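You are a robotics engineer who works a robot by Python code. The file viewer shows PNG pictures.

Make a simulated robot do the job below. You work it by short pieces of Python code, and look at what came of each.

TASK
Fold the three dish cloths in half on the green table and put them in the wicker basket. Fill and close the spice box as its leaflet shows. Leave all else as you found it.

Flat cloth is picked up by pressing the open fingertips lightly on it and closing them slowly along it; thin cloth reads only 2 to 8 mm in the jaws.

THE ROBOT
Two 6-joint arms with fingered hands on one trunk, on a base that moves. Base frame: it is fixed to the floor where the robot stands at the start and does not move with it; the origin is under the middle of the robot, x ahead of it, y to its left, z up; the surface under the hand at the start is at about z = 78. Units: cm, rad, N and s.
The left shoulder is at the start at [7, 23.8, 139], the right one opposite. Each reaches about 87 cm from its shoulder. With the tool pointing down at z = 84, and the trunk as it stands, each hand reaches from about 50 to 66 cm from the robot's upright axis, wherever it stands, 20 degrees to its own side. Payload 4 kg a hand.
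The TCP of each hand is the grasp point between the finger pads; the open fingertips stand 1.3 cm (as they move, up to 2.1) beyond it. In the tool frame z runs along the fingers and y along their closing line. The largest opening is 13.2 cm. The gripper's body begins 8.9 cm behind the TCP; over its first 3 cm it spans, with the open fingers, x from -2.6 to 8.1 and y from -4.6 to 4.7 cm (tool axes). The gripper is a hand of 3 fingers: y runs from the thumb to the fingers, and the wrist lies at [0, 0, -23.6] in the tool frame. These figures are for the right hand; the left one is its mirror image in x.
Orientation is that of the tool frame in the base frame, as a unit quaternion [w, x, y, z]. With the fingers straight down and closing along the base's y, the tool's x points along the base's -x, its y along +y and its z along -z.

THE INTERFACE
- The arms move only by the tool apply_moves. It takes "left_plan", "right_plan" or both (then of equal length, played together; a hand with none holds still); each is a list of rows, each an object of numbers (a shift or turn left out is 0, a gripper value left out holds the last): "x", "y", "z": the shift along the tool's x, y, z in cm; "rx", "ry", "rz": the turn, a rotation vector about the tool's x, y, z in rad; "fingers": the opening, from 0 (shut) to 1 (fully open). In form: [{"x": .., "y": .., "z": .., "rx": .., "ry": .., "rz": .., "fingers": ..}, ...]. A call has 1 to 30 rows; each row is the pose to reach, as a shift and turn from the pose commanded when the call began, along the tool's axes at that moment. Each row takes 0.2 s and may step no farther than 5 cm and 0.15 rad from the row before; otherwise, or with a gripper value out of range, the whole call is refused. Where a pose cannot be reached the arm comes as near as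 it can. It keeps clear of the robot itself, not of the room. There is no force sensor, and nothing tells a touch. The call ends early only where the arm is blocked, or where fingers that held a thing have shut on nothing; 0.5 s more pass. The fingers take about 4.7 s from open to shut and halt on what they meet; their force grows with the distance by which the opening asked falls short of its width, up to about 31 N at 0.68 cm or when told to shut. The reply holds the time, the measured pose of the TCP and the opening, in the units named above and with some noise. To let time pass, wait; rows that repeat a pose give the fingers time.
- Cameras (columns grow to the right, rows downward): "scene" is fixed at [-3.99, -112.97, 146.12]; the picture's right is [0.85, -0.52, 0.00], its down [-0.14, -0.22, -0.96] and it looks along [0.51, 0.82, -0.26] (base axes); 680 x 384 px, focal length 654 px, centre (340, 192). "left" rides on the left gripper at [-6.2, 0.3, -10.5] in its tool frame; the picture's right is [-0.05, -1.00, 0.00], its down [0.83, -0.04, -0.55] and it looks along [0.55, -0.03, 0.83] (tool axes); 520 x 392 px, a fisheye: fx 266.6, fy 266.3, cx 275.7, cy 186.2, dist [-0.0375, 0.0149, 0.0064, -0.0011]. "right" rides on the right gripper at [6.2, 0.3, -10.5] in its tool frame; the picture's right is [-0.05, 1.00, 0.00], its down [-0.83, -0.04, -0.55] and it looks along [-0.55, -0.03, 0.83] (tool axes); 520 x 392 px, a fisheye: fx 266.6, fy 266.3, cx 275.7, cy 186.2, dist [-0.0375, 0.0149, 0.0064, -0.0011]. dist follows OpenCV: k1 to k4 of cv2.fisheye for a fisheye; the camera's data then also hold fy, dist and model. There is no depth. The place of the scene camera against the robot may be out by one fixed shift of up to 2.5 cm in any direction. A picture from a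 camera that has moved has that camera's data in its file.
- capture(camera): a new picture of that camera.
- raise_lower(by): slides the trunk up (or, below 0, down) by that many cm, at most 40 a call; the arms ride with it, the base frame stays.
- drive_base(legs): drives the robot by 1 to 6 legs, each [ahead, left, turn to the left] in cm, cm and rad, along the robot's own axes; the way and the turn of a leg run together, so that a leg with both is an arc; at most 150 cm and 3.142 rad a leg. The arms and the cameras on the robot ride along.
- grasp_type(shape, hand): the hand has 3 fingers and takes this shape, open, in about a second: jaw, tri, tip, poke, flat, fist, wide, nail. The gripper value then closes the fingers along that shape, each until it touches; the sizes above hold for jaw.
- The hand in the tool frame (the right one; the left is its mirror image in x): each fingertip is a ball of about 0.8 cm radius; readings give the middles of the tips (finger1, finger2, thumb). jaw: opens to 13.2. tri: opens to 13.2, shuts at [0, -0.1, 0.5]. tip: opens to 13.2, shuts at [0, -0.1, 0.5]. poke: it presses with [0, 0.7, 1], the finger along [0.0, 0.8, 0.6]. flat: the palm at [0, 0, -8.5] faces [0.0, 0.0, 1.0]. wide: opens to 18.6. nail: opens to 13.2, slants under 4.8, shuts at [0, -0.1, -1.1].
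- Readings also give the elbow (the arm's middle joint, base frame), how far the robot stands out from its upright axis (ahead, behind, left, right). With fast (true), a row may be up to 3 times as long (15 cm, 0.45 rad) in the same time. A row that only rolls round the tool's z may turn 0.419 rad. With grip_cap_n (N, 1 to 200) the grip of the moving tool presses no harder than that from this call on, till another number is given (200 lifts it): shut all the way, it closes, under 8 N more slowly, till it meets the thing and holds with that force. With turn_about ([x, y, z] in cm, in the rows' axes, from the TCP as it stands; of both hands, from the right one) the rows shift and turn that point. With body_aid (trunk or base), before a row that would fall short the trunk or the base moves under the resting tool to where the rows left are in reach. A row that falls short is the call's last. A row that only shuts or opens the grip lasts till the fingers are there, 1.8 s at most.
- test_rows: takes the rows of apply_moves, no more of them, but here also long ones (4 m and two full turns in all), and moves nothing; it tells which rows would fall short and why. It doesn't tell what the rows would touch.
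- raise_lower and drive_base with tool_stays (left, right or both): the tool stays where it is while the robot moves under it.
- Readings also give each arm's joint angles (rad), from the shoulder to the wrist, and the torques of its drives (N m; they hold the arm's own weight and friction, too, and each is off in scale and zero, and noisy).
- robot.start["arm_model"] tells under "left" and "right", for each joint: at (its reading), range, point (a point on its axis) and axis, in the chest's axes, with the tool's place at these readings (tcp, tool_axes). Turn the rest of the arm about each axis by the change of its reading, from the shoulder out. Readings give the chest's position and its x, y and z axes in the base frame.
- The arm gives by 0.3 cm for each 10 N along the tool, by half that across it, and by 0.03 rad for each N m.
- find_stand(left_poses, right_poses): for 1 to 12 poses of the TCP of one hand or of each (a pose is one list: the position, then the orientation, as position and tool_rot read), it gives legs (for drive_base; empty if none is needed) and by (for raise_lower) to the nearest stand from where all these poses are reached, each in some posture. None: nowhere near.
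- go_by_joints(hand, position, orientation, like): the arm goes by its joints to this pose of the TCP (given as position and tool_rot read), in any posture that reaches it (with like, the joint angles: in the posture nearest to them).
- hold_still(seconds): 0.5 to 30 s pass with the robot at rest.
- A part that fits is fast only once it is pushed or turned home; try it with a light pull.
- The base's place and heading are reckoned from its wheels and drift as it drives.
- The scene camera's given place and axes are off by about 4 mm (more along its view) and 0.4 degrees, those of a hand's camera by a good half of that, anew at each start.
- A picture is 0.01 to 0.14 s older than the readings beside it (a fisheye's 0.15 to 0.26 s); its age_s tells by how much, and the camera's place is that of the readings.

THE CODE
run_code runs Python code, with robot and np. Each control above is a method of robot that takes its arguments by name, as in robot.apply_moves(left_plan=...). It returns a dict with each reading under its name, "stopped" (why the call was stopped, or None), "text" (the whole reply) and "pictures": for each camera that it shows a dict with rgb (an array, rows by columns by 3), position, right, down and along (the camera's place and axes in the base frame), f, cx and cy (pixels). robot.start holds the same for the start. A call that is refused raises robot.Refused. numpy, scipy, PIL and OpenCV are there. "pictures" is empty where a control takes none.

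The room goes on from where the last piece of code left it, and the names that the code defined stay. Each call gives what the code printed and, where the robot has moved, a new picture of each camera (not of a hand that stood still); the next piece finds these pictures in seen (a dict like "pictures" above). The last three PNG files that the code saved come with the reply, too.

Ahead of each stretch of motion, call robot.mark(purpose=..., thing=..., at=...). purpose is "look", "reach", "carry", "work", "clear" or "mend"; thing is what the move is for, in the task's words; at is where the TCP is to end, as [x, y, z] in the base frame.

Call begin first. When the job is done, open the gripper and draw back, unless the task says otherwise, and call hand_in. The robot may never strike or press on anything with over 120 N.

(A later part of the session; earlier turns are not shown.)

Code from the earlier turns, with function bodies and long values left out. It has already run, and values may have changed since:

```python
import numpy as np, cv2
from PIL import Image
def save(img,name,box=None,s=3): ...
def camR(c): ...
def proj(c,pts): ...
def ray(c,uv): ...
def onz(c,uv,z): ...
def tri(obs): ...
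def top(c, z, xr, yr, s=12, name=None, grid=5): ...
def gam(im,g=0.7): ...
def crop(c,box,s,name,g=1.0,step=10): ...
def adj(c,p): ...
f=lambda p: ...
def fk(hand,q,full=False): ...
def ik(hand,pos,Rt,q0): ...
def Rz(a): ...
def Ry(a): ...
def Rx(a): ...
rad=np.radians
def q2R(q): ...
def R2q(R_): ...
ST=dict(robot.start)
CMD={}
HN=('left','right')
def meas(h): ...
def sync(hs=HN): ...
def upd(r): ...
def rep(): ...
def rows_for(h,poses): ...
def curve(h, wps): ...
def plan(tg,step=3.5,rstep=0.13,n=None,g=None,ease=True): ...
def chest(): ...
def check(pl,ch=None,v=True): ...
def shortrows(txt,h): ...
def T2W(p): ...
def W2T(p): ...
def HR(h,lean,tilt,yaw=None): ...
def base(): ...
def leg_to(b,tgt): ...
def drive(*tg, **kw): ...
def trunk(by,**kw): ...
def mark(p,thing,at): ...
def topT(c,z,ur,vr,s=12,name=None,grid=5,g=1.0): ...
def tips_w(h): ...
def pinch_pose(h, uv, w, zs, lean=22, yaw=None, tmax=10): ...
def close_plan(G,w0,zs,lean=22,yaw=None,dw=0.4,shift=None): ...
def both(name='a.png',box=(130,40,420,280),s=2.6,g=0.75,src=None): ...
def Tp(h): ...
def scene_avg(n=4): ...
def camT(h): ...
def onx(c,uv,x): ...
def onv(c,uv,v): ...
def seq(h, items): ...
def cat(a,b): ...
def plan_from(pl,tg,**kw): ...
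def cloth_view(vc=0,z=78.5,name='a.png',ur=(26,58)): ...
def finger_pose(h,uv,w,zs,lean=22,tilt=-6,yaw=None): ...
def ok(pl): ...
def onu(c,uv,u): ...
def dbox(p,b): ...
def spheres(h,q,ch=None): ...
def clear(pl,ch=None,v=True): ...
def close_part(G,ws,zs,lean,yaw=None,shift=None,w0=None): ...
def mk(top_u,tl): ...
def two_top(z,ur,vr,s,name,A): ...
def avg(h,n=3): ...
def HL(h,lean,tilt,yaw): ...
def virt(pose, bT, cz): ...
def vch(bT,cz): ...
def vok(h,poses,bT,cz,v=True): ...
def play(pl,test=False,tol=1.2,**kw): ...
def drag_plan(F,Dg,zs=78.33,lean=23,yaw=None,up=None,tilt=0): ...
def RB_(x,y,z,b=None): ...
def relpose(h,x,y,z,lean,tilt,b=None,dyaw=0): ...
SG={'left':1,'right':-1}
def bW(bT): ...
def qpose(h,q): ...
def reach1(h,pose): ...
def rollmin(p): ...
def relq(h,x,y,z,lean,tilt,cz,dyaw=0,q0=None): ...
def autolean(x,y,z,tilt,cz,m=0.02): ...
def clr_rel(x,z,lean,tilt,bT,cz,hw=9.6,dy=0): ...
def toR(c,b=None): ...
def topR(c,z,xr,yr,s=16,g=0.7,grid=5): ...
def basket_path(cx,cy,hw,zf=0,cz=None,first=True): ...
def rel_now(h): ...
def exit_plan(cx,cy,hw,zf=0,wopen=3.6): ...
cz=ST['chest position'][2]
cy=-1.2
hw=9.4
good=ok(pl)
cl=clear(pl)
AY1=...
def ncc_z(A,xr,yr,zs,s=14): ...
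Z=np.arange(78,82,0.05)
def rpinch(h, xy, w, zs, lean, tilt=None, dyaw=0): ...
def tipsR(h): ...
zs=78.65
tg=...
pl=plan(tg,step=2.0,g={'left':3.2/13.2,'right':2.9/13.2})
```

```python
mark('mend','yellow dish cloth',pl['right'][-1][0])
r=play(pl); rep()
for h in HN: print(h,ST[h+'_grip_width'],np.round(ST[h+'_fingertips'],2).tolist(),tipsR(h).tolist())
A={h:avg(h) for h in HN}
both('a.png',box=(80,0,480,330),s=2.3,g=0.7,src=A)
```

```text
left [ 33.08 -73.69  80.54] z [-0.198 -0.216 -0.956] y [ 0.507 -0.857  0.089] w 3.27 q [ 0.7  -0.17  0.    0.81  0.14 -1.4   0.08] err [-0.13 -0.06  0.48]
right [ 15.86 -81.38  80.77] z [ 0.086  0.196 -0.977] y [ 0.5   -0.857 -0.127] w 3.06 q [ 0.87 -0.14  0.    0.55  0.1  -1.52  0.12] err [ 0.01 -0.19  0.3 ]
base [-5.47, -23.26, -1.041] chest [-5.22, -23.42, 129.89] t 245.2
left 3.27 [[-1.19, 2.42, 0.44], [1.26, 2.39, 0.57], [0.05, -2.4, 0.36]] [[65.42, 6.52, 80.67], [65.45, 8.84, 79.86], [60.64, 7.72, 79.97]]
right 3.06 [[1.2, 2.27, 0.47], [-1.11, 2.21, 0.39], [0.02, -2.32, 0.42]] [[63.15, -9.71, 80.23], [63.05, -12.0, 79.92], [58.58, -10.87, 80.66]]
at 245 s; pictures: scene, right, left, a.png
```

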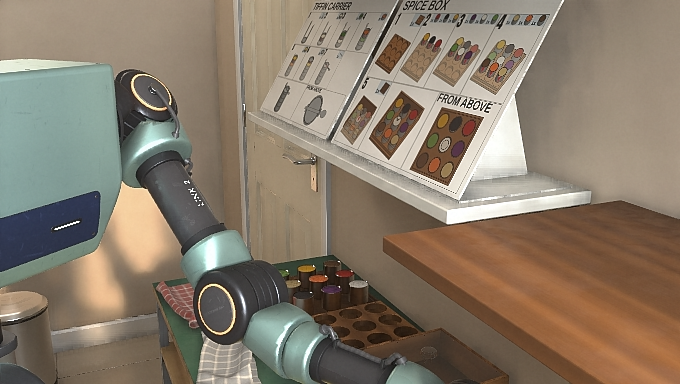

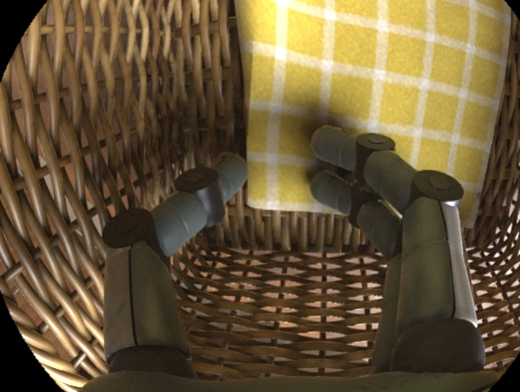

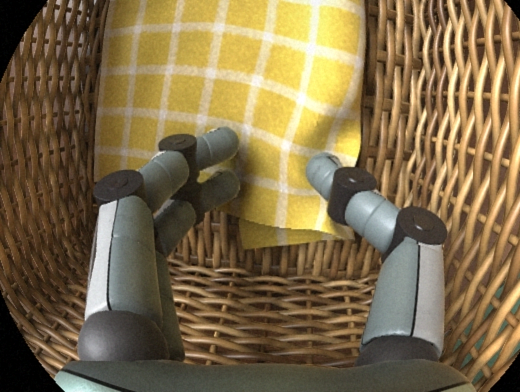

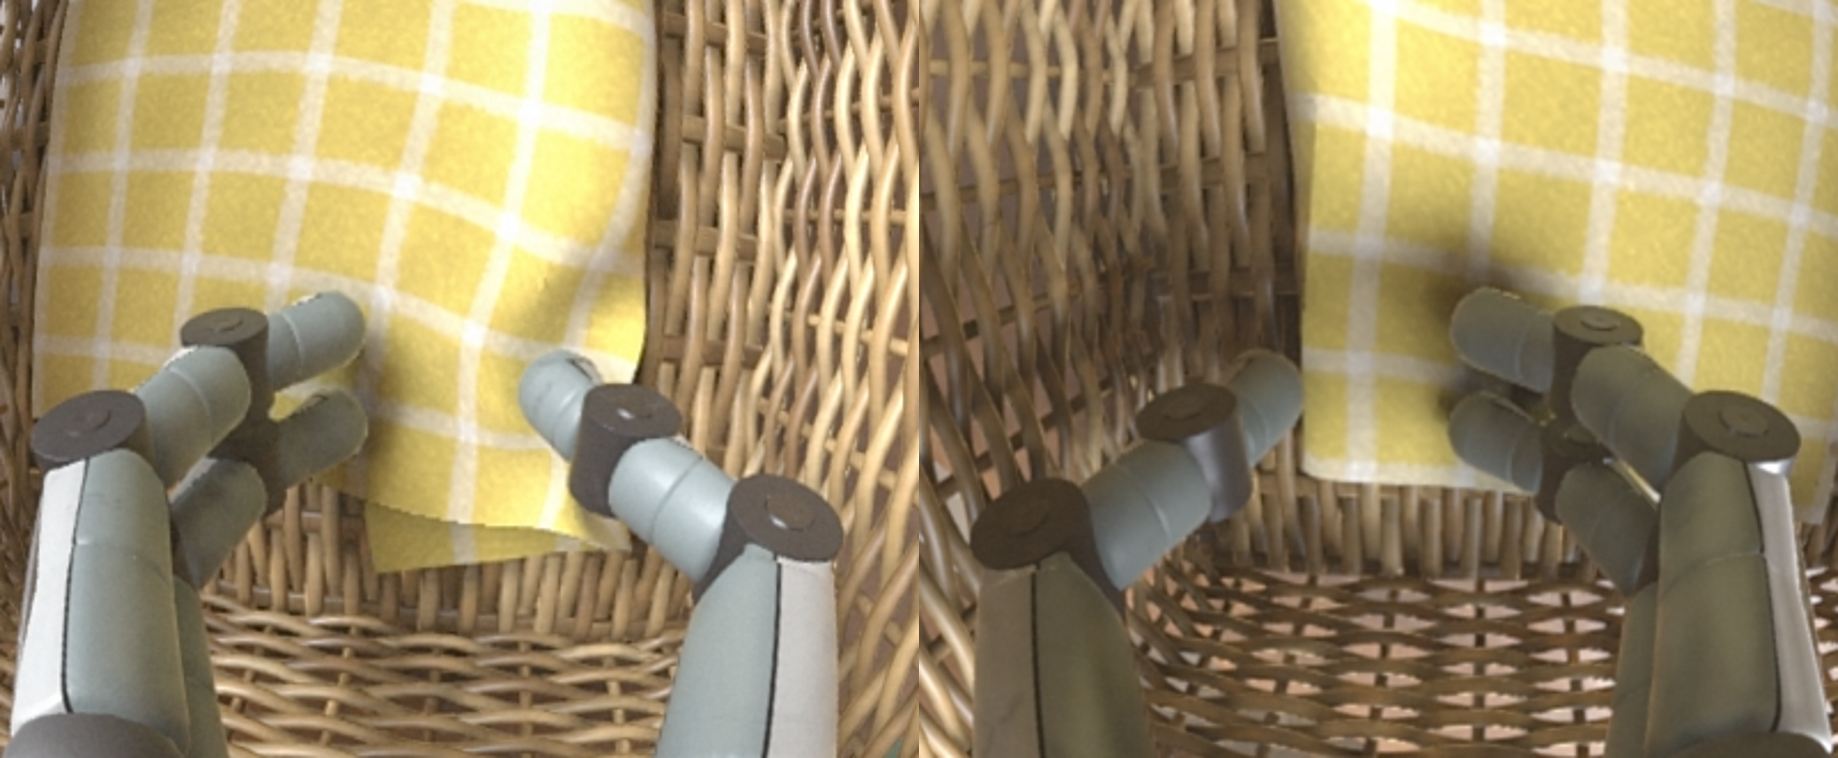

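```python
zs=78.83
pl={'left':[],'right':[]}
wl=[3.2,3.2,2.8,2.4,2.0,1.6,1.2,0.7,0.2,0,0]
wr=[2.9,2.5,2.5,2.2,1.9,1.55,1.2,0.7,0.2,0,0]
tr=[-3,1,3,4,5,6,7,7,7,7,7]
for a,b_,t in zip(wl,wr,tr):
    wa=min(3.2,a+0.2); wb=min(2.9,b_+0.15)
    pl['left'].append((*rpinch('left',(63.0,7.8),wa,zs+(0.2 if a<1.0 else 0),16),a/13.2))
    pl['right'].append((*rpinch('right',(63.05-(wb+1.7)/2,-10.8),wb,zs+(0.2 if b_<1.0 else 0),10,t),b_/13.2))
Rb=Rz(base()[2])
pl=plan_from(pl,{h:[(pl[h][-1][0]+Rb@[1.0,0,3.0],pl[h][-1][1])] for h in HN},step=1.1,g=0.0)
print(ok(pl))
mark('mend','yellow dish cloth',pl['right'][-1][0])
r=play(pl)
for h in HN: print(h,ST[h+'_grip_width'],np.round(ST[h+'_fingertips'],2).tolist(),tipsR(h).tolist())
A={h:avg(h) for h in HN}
both('a.png',box=(80,0,480,330),s=2.3,g=0.7,src=A)
```

```text
True
STOPPED: stopped in row 13 (left hand): the held thing left the tool; the commanded pose is now the measured one
ENDED EARLY, off by 1.64 ['stopped in row 13 (left hand): the held thing left the tool; the commanded pose is now the measured one']
left 0.0 [[-1.22, 0.34, 0.5], [1.2, 0.24, 0.36], [0.0, -0.36, 0.42]] [[63.82, 6.58, 81.88], [63.78, 8.95, 81.33], [63.16, 7.77, 81.52]]
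right 0.83 [[1.11, 0.69, 0.33], [-1.27, 0.71, 0.37], [0.02, -0.54, 0.16]] [[63.31, -9.77, 81.84], [63.38, -12.1, 81.39], [62.09, -10.87, 81.67]]
at 248 s; pictures: scene, right, left, a.png
```

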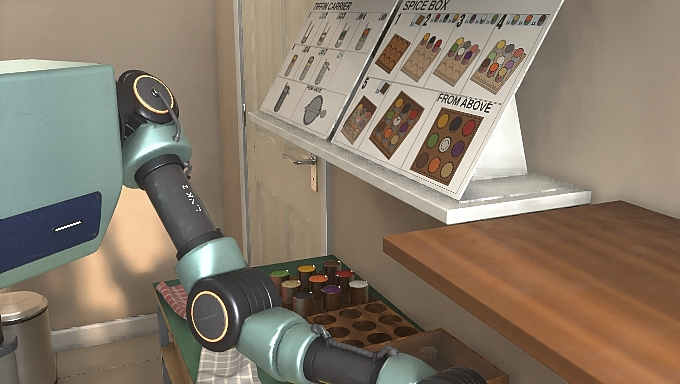

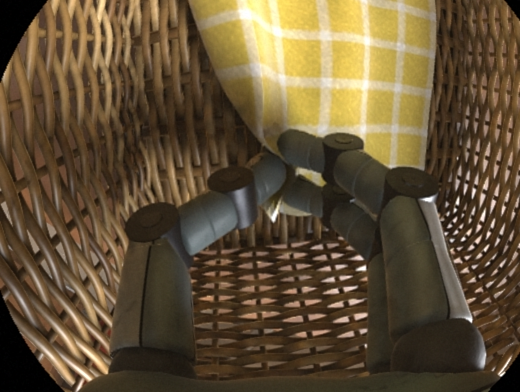

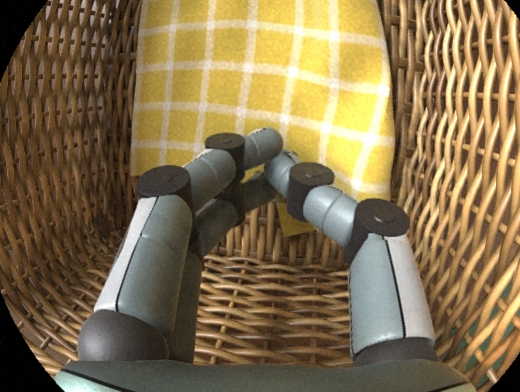

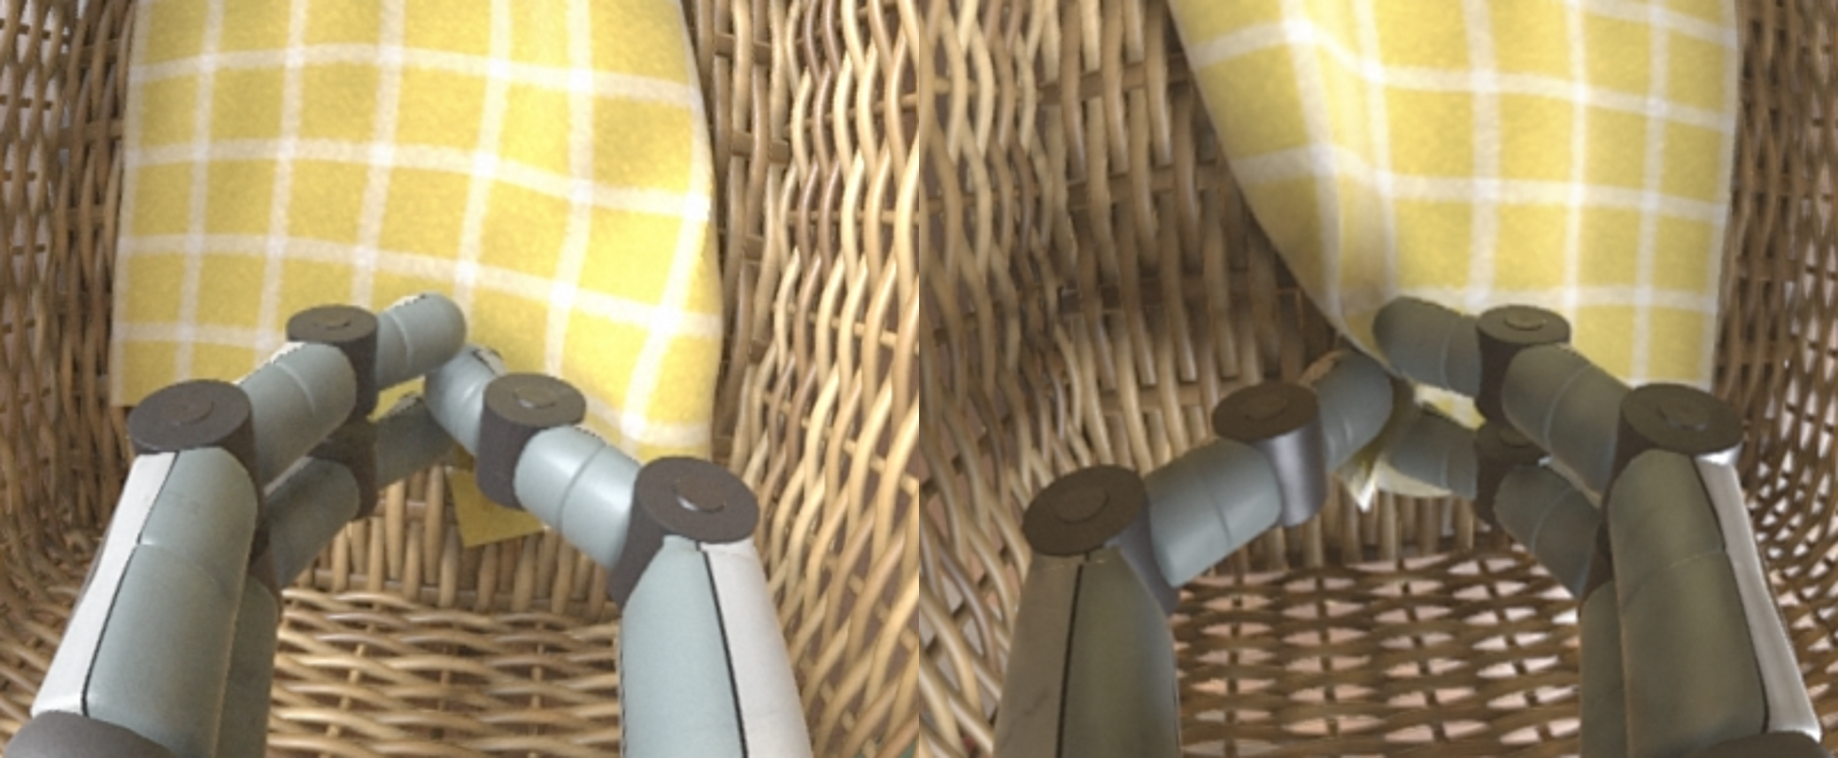

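```python
Image.fromarray(np.hstack([topR(A['left'],79.3,(54,78),(-4,17),36,grid=2),topR(A['right'],79.3,(54,78),(-19,2),36,grid=2)])).save('b.png')
```

```text
at 248 s; pictures: b.png
```

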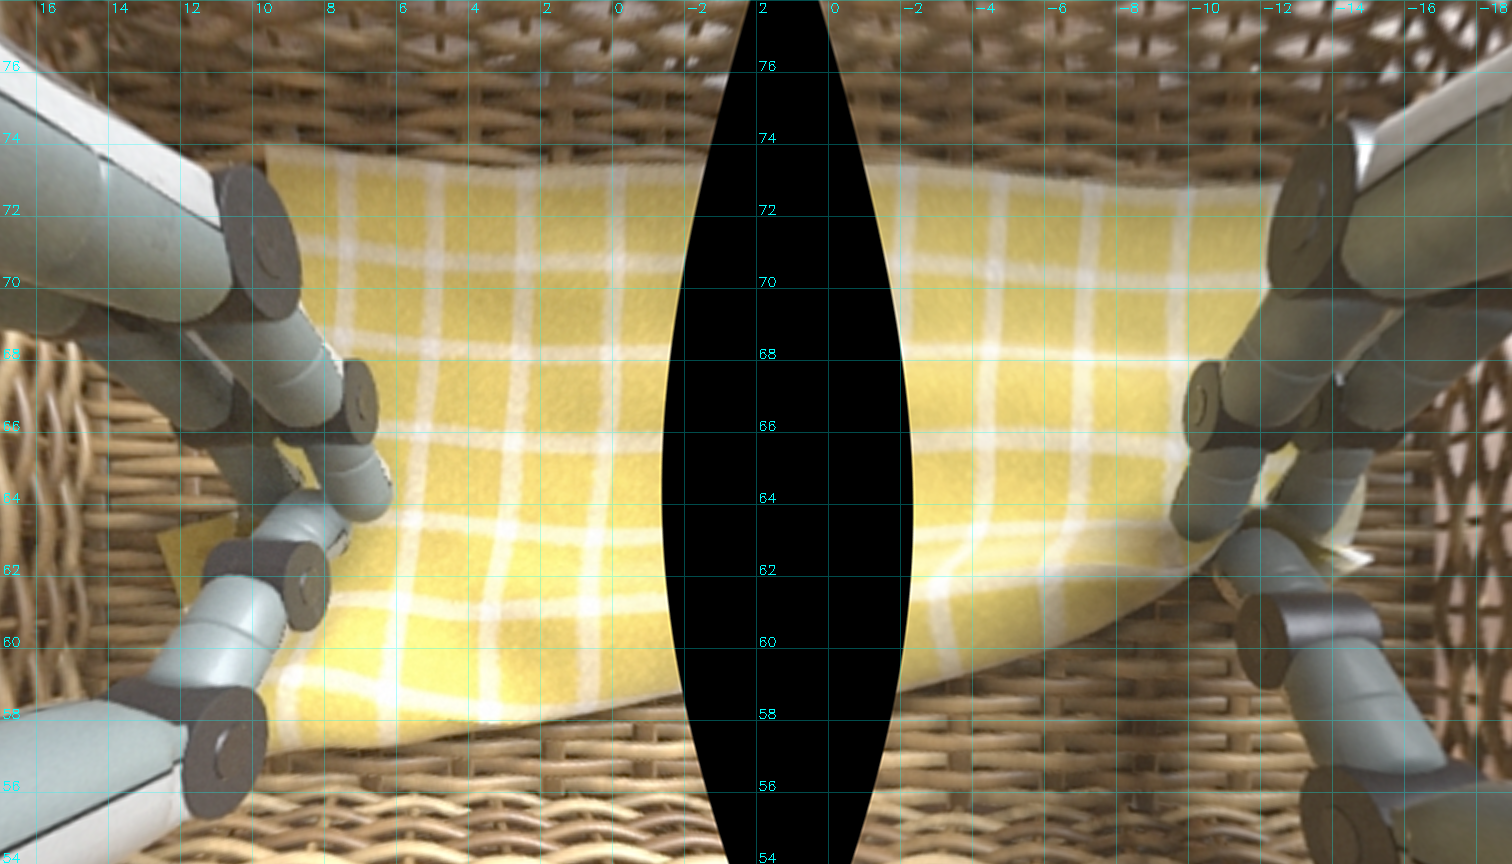

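```python
zs=78.68; w0=4.5; c=(62.15,8.5); ln=15
def tl(w): return min(np.degrees(np.arctan((1.2*np.sin(rad(ln))+0.1*np.cos(rad(ln))+0.12)/(w+1.7))),11)
p0,R0=CMD['left']
P=[(p0+[0,0,1.0],R0,1.2/13.2),(*rpinch('left',(63,8.2),3,zs+3.6,ln,tl(3)),2.8/13.2),(*rpinch('left',(62.4,8.5),w0,zs+3.4,ln,tl(w0)),w0/13.2)]
P+=[(*rpinch('left',c,w0,zs+dz,ln,tl(w0)),w0/13.2) for dz in (3.0,2.3,1.4,0.5,0,0)]
for w in list(np.arange(w0-0.4,1.3,-0.4))+[1.0,0.5,0,0,0]:
    wa=min(w0,w+0.25)
    P.append((*rpinch('left',c,wa,zs+(0.2 if w<1.2 else 0),ln,tl(wa)),w/13.2))
pl={'left':P}
pl=plan_from(pl,{'left':[(P[-1][0]+Rb@[0.6,0,1.8],P[-1][1])]},step=0.9,g=0.0)
print(len(pl['left']),ok(pl))
mark('mend','yellow dish cloth',pl['left'][-1][0])
r=play(pl)
for h in HN: print(h,ST[h+'_grip_width'],np.round(ST[h+'_fingertips'],2).tolist(),tipsR(h).tolist())
A={h:avg(h) for h in HN}
both('a.png',box=(80,0,480,330),s=2.3,g=0.7,src=A)
```

```text
24 True
left 0.55 [[-1.27, 0.26, 0.2], [1.18, 0.67, 0.3], [0.05, -0.43, 0.0]] [[62.89, 7.38, 82.24], [63.44, 9.72, 81.61], [62.25, 8.71, 81.96]]
right 0.81 [[1.11, 0.69, 0.33], [-1.27, 0.71, 0.37], [0.02, -0.54, 0.16]] [[63.3, -9.76, 81.85], [63.37, -12.1, 81.4], [62.08, -10.86, 81.68]]
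at 256 s; pictures: scene, left, a.png
```

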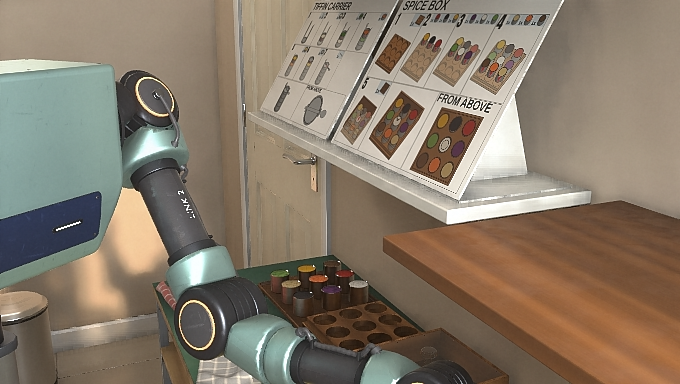

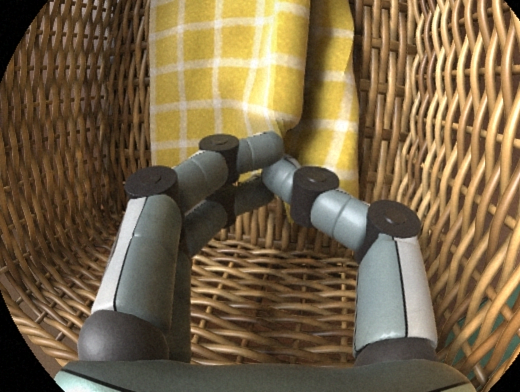

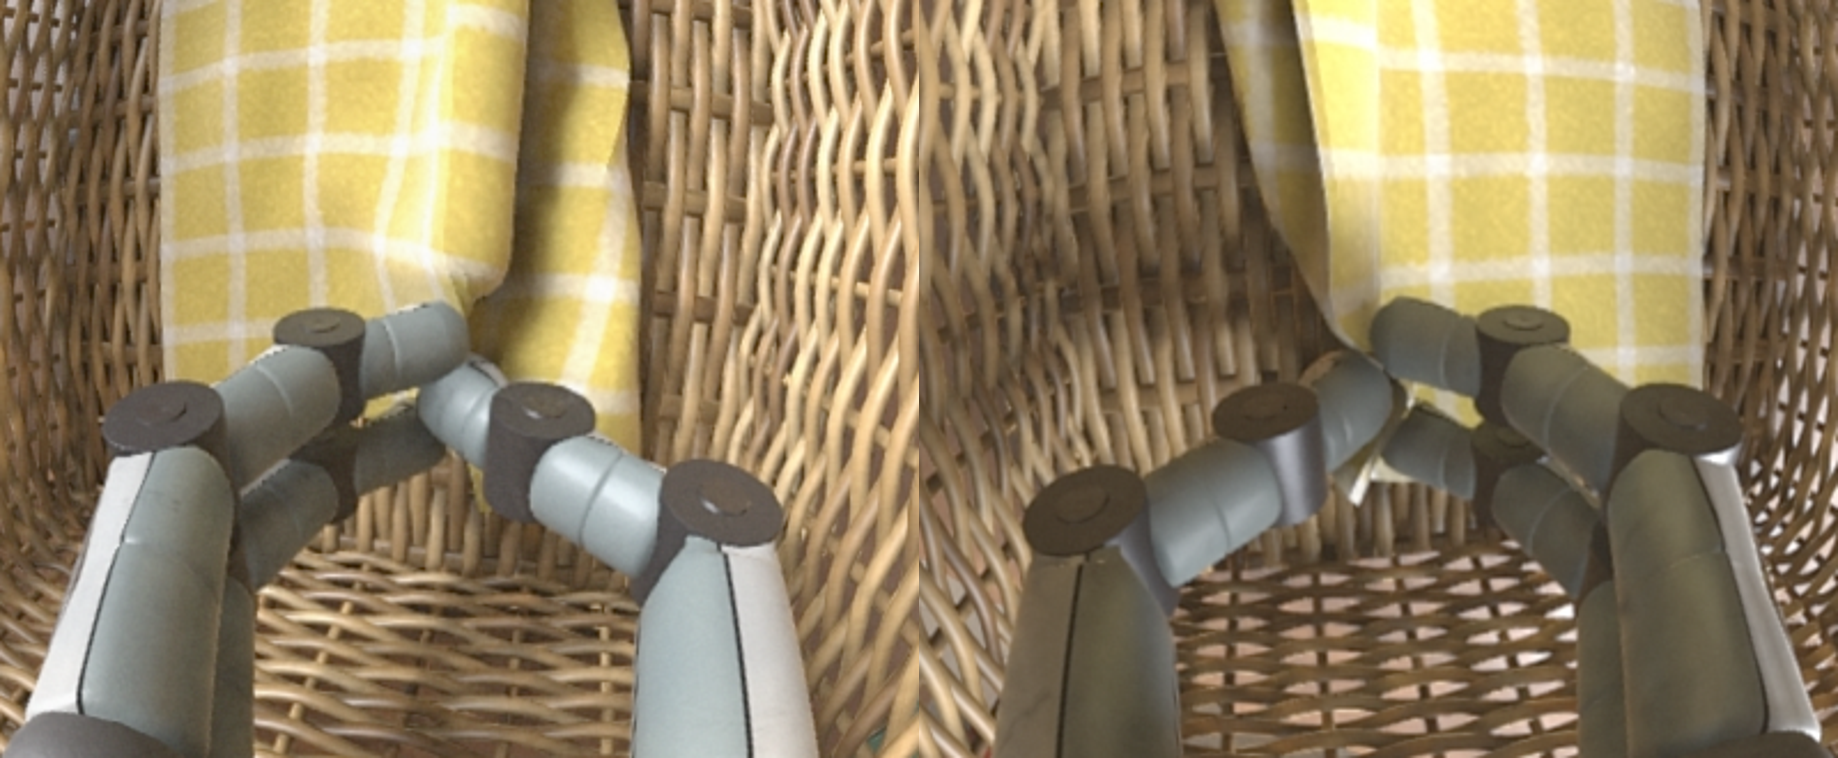

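```python
cz=ST['chest position'][2]
yl={'left':8.6,'right':-10.7}
def bw_(W,yl,cz,lmin=8):
    tg={h:[] for h in HN}
    for x,z,tilt in W:
        for h in HN:
            l,q=autolean(x,abs(yl[h]),z,tilt,cz); tg[h].append(relpose(h,x,yl[h],z,max(l,lmin),tilt))
    return tg
tg=bw_([(65.5,85.7,16),(69,89.3,29),(72.2,92.6,42)],yl,cz,10)
pl=plan(tg,step=2.0,g=0.0)
good=ok(pl); cl=clear(pl)
if good and cl>1.4:
    mark('mend','yellow dish cloth',pl['right'][-1][0])
    r=play(pl)
    for h in HN: print(h,ST[h+'_grip_width'],np.round(ST[h+'_fingertips'],2).tolist(),tipsR(h).tolist())
    A={h:avg(h) for h in HN}
    both('a.png',box=(80,0,480,330),s=2.3,g=0.7,src=A)
```

```text
left 9 worst [0.001 0.   ] min [ 0.54 -0.2   0.    1.08  0.06 -1.44 -0.11] max [ 0.61 -0.18  0.    1.28  0.15 -1.1   0.06]
right 9 worst [0.001 0.   ] min [ 0.53 -0.19  0.    1.03 -0.   -1.49 -0.06] max [ 0.62 -0.17  0.    1.31  0.06 -1.11  0.08]
{('left', 'wood'): 2.6}
left 0.3 [[-1.24, 0.12, 0.15], [1.26, 0.39, 0.27], [-0.07, -0.41, 0.08]] [[72.04, 7.51, 92.86], [72.84, 9.84, 92.38], [71.85, 8.64, 92.28]]
right 0.71 [[1.15, 0.65, 0.24], [-1.27, 0.71, 0.37], [0.02, -0.54, 0.16]] [[72.58, -9.52, 93.01], [73.07, -11.85, 92.54], [71.81, -10.63, 92.08]]
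at 259 s; pictures: scene, right, left, a.png
```

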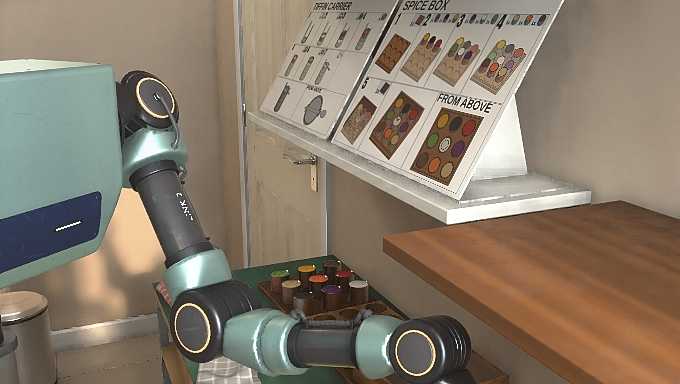

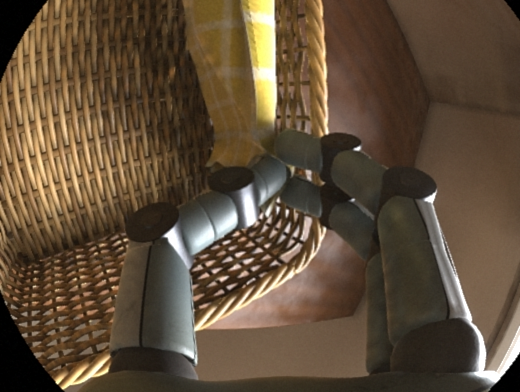

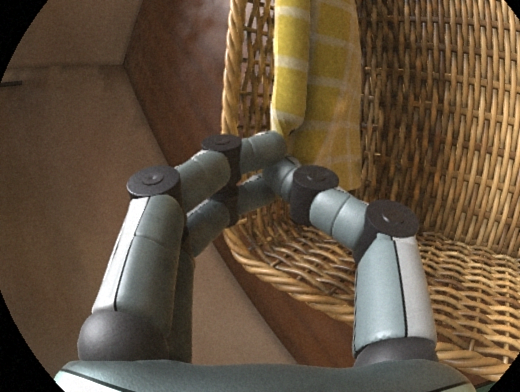

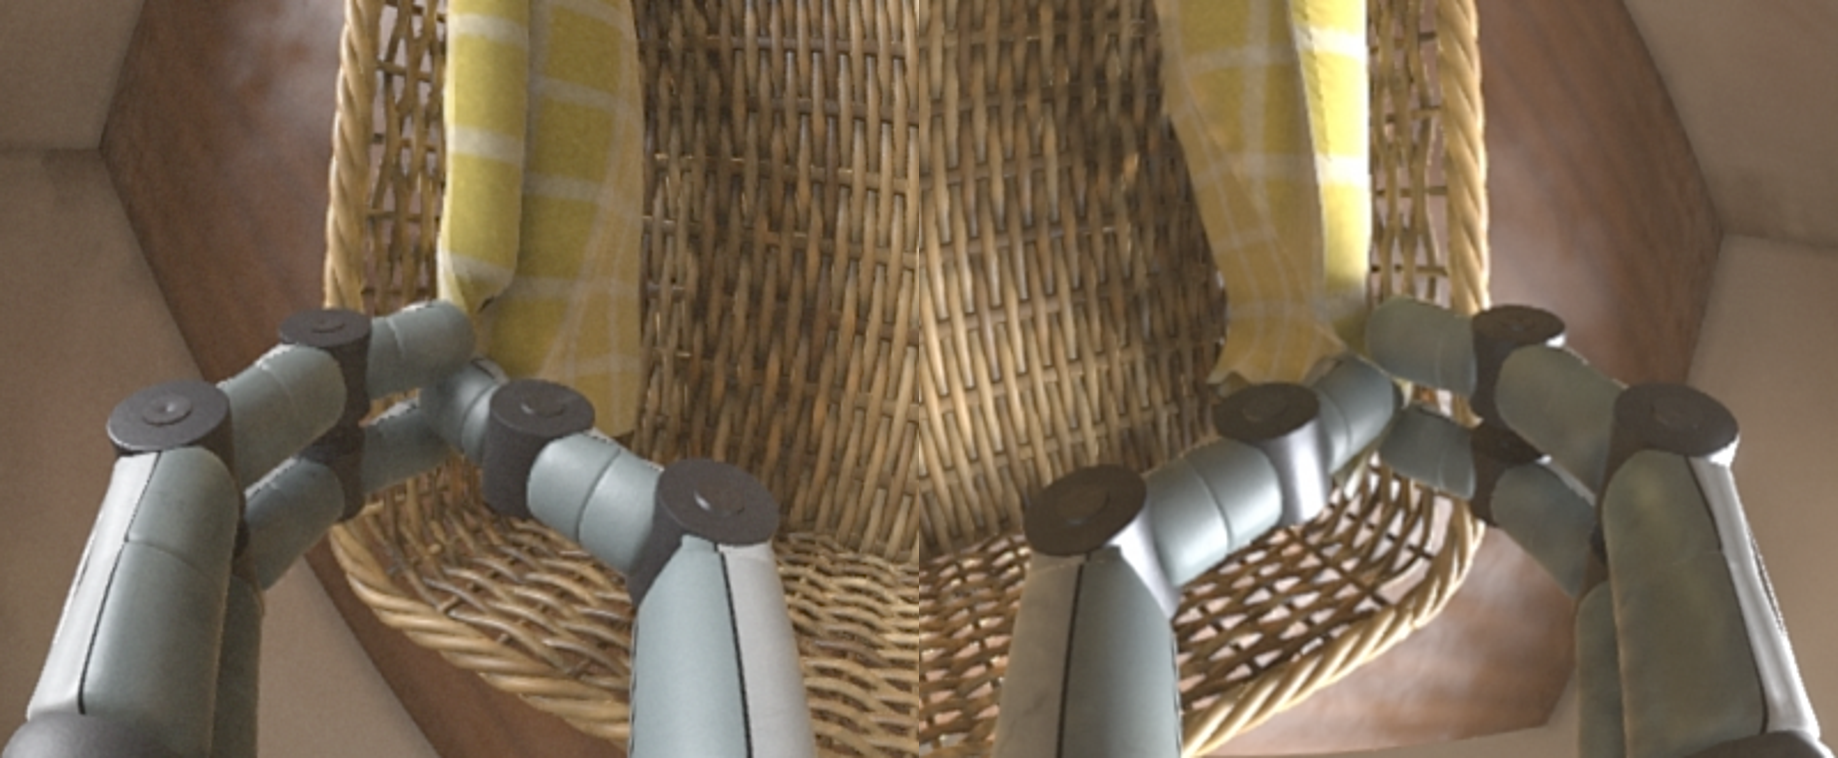

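```python
tg=bw_([(72.4,90.2,36),(70.0,87.2,26),(66.4,83.9,14),(62.6,81.3,4)],yl,cz,8)
pl=plan(tg,step=1.9,g=0.0)
Rb=Rz(base()[2]); last={h:pl[h][-1] for h in HN}
for dx,dz,w in [(-0.1,0.0,1.4),(-0.2,0.1,2.0),(-0.2,0.3,2.6),(0.0,0.8,3.0),(0.3,1.8,3.2)]:
    for h in HN: pl[h].append((last[h][0]+Rb@[dx,0,dz],last[h][1],w/13.2))
pl=plan_from(pl,bw_([(64.2,87,12)],yl,cz,8),step=2.5,g=3.4/13.2)
good=ok(pl); cl=clear(pl)
if good and cl>1.4:
    mark('mend','yellow dish cloth',last['right'][0])
    r=play(pl)
    A={h:avg(h) for h in HN}; AY2=A
    Image.fromarray(np.hstack([topR(A['left'],79.3,(54,78),(-6,17),36,grid=2),topR(A['right'],79.3,(54,78),(-19,4),36,grid=2)])).save('b.png')
    both('a.png',box=(100,0,460,330),s=2.5,g=0.7,src=A)
```

```text
left 18 worst [0.004 0.   ] min [ 0.56 -0.22  0.    0.83 -0.02 -1.54 -0.08] max [ 0.72 -0.19  0.    1.23  0.12 -1.1   0.13]
right 18 worst [0.002 0.   ] min [ 0.55 -0.19  0.    0.88 -0.05 -1.56 -0.04] max [ 0.7  -0.18  0.    1.27  0.03 -1.12  0.11]
{('left', 'wood'): 2.7}
at 264 s; pictures: scene, right, left, b.png, a.png
```

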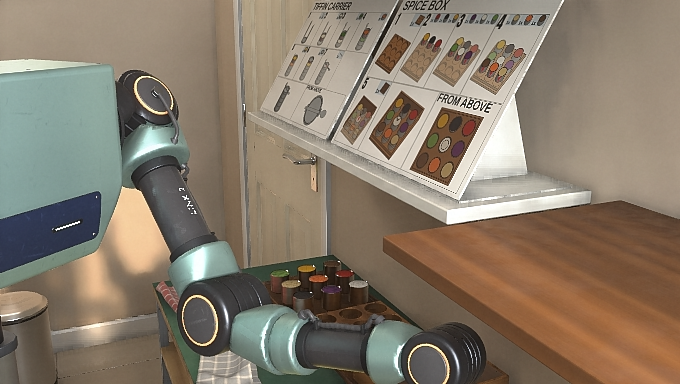

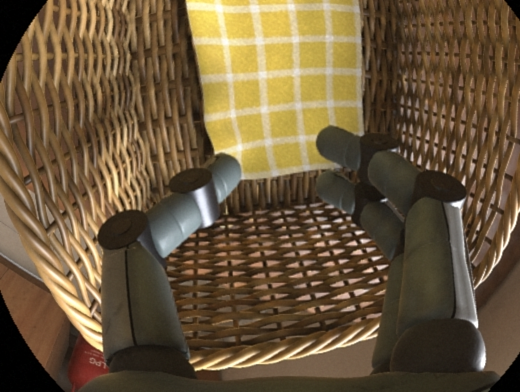

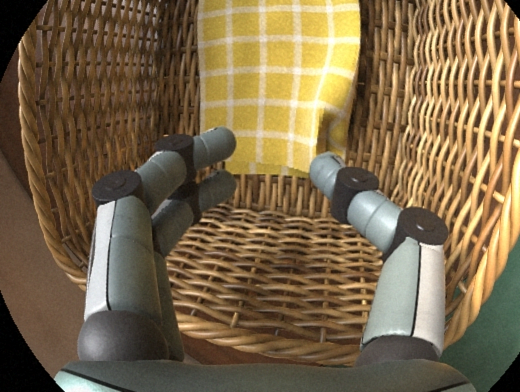

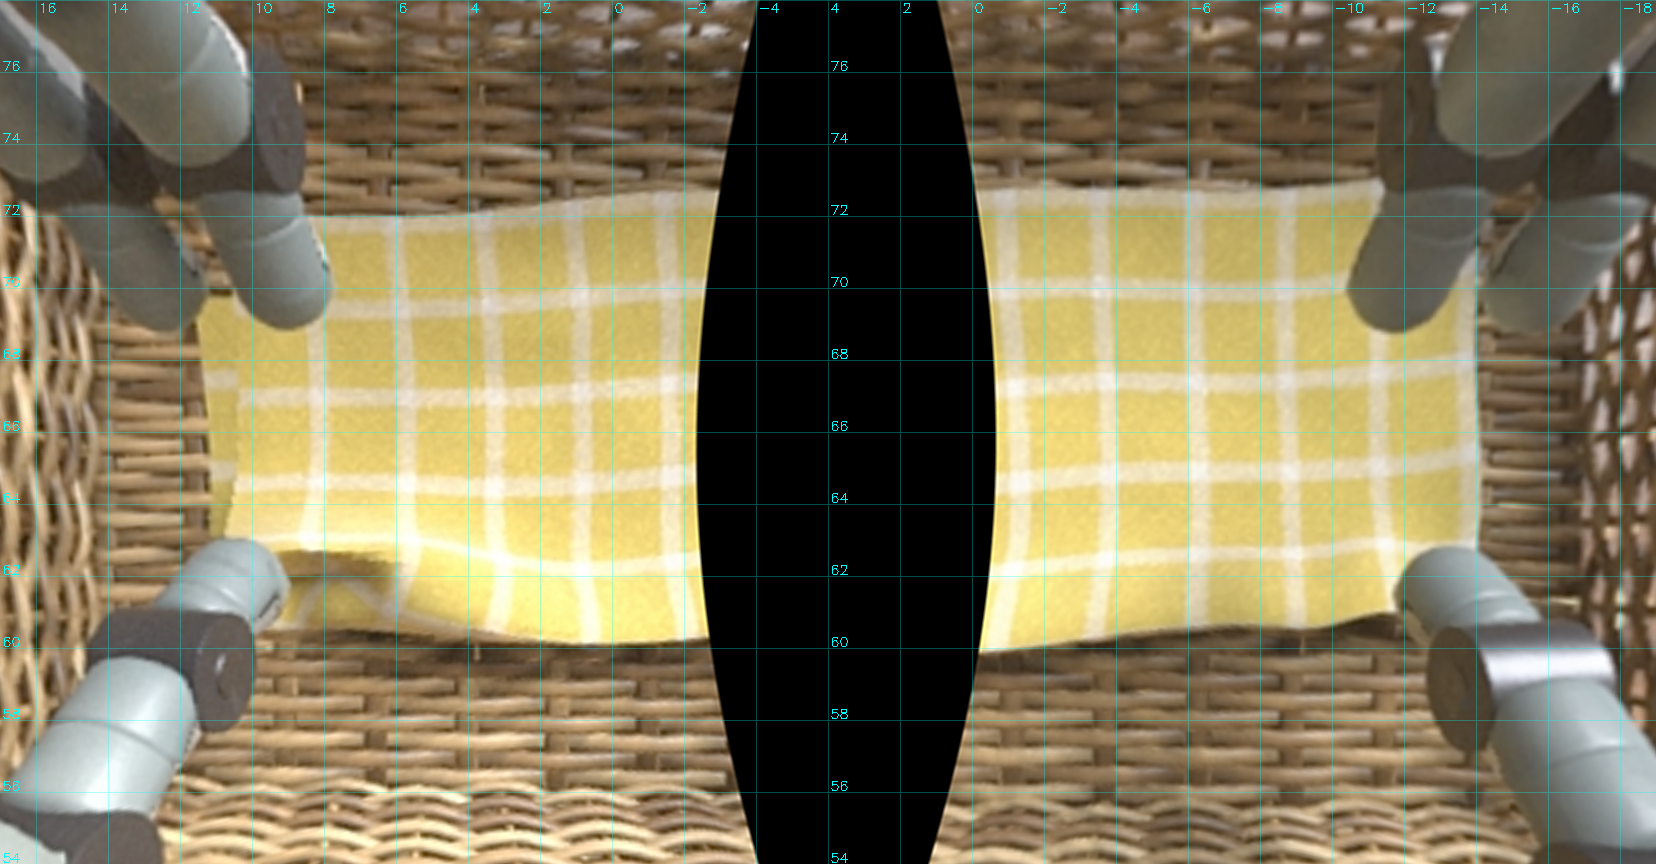

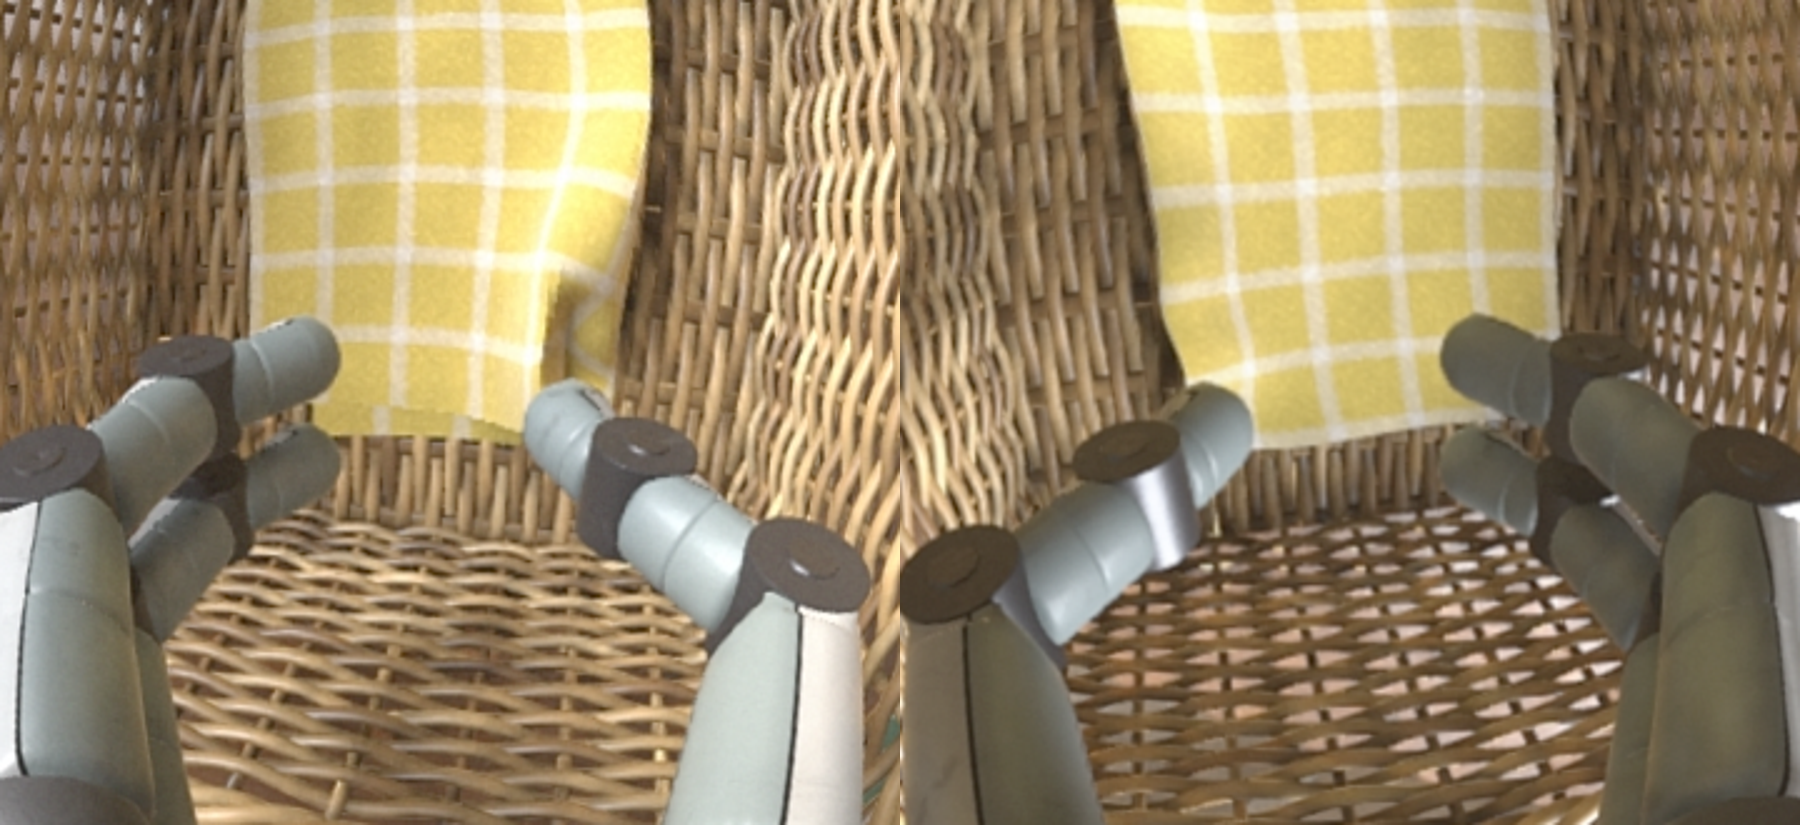

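```python
tg=bw_([(64,91.5,32),(61.5,94.5,44),(56.5,95,36)],{'left':9.2,'right':-10.0},cz,8)
pl=plan(tg,step=3.2,g=3.4/13.2)
good=ok(pl); cl=clear(pl)
if good and cl>1.4:
    mark('clear','yellow dish cloth',pl['right'][-1][0])
    r=play(pl)
    A={h:avg(h) for h in HN}
    Image.fromarray(np.hstack([topR(A[h],79.4,(52,80),(-20,18),22) for h in HN])).save('b.png')
    bG=(-24.0,14.9,-14.0)
    mark('reach','grey dish cloth',relpose('right',56.5,-10,95,28,36,bW(bG))[0])
    r=drive(bG)
    tg=bw_([(56.5,86.5,10)],{'left':9.3,'right':-9.3},cz,8)
    pl=plan(tg,step=3.0,g=3.4/13.2)
    if ok(pl):
        mark('reach','grey dish cloth',pl['right'][-1][0])
        r=play(pl)
    rep()
    A={h:avg(h) for h in HN}; AG1=A
    Image.fromarray(np.hstack([topR(A['left'],78.8,(48,72),(-5,17),36,grid=2),topR(A['right'],78.8,(48,72),(-17,5),36,grid=2)])).save('c.png')
```

```text
left 9 worst [0.002 0.   ] min [ 0.17 -0.19  0.    1.2   0.09 -1.52 -0.18] max [ 0.59 -0.08  0.    1.88  0.51 -1.3   0.05]
right 9 worst [0.002 0.   ] min [ 0.17 -0.19  0.    1.22  0.01 -1.54 -0.15] max [ 0.59 -0.07  0.    1.91  0.46 -1.31  0.06]
{('left', 'wood'): 1.9, ('left', 'white'): 9.1}
base T [-25.37  15.22] -14.77
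left [32.7   5.66 86.49] z [ 0.001 -0.422 -0.906] y [ 0.912 -0.372  0.174] w 3.4 q [ 0.36 -0.15  0.    1.52  0.26 -1.69  0.06] err [ 0.07  0.01 -0.01]
right [ 25.75 -11.62  86.4 ] z [ 0.291  0.301 -0.908] y [ 0.913 -0.372  0.169] w 3.5 q [ 0.36 -0.14  0.    1.51  0.27 -1.69  0.06] err [ 0.14 -0.04 -0.1 ]
base [-23.2, 18.37, -0.387] chest [-22.3, 18.19, 129.86] t 272.2
at 272 s; pictures: scene, right, left, b.png, c.png
```

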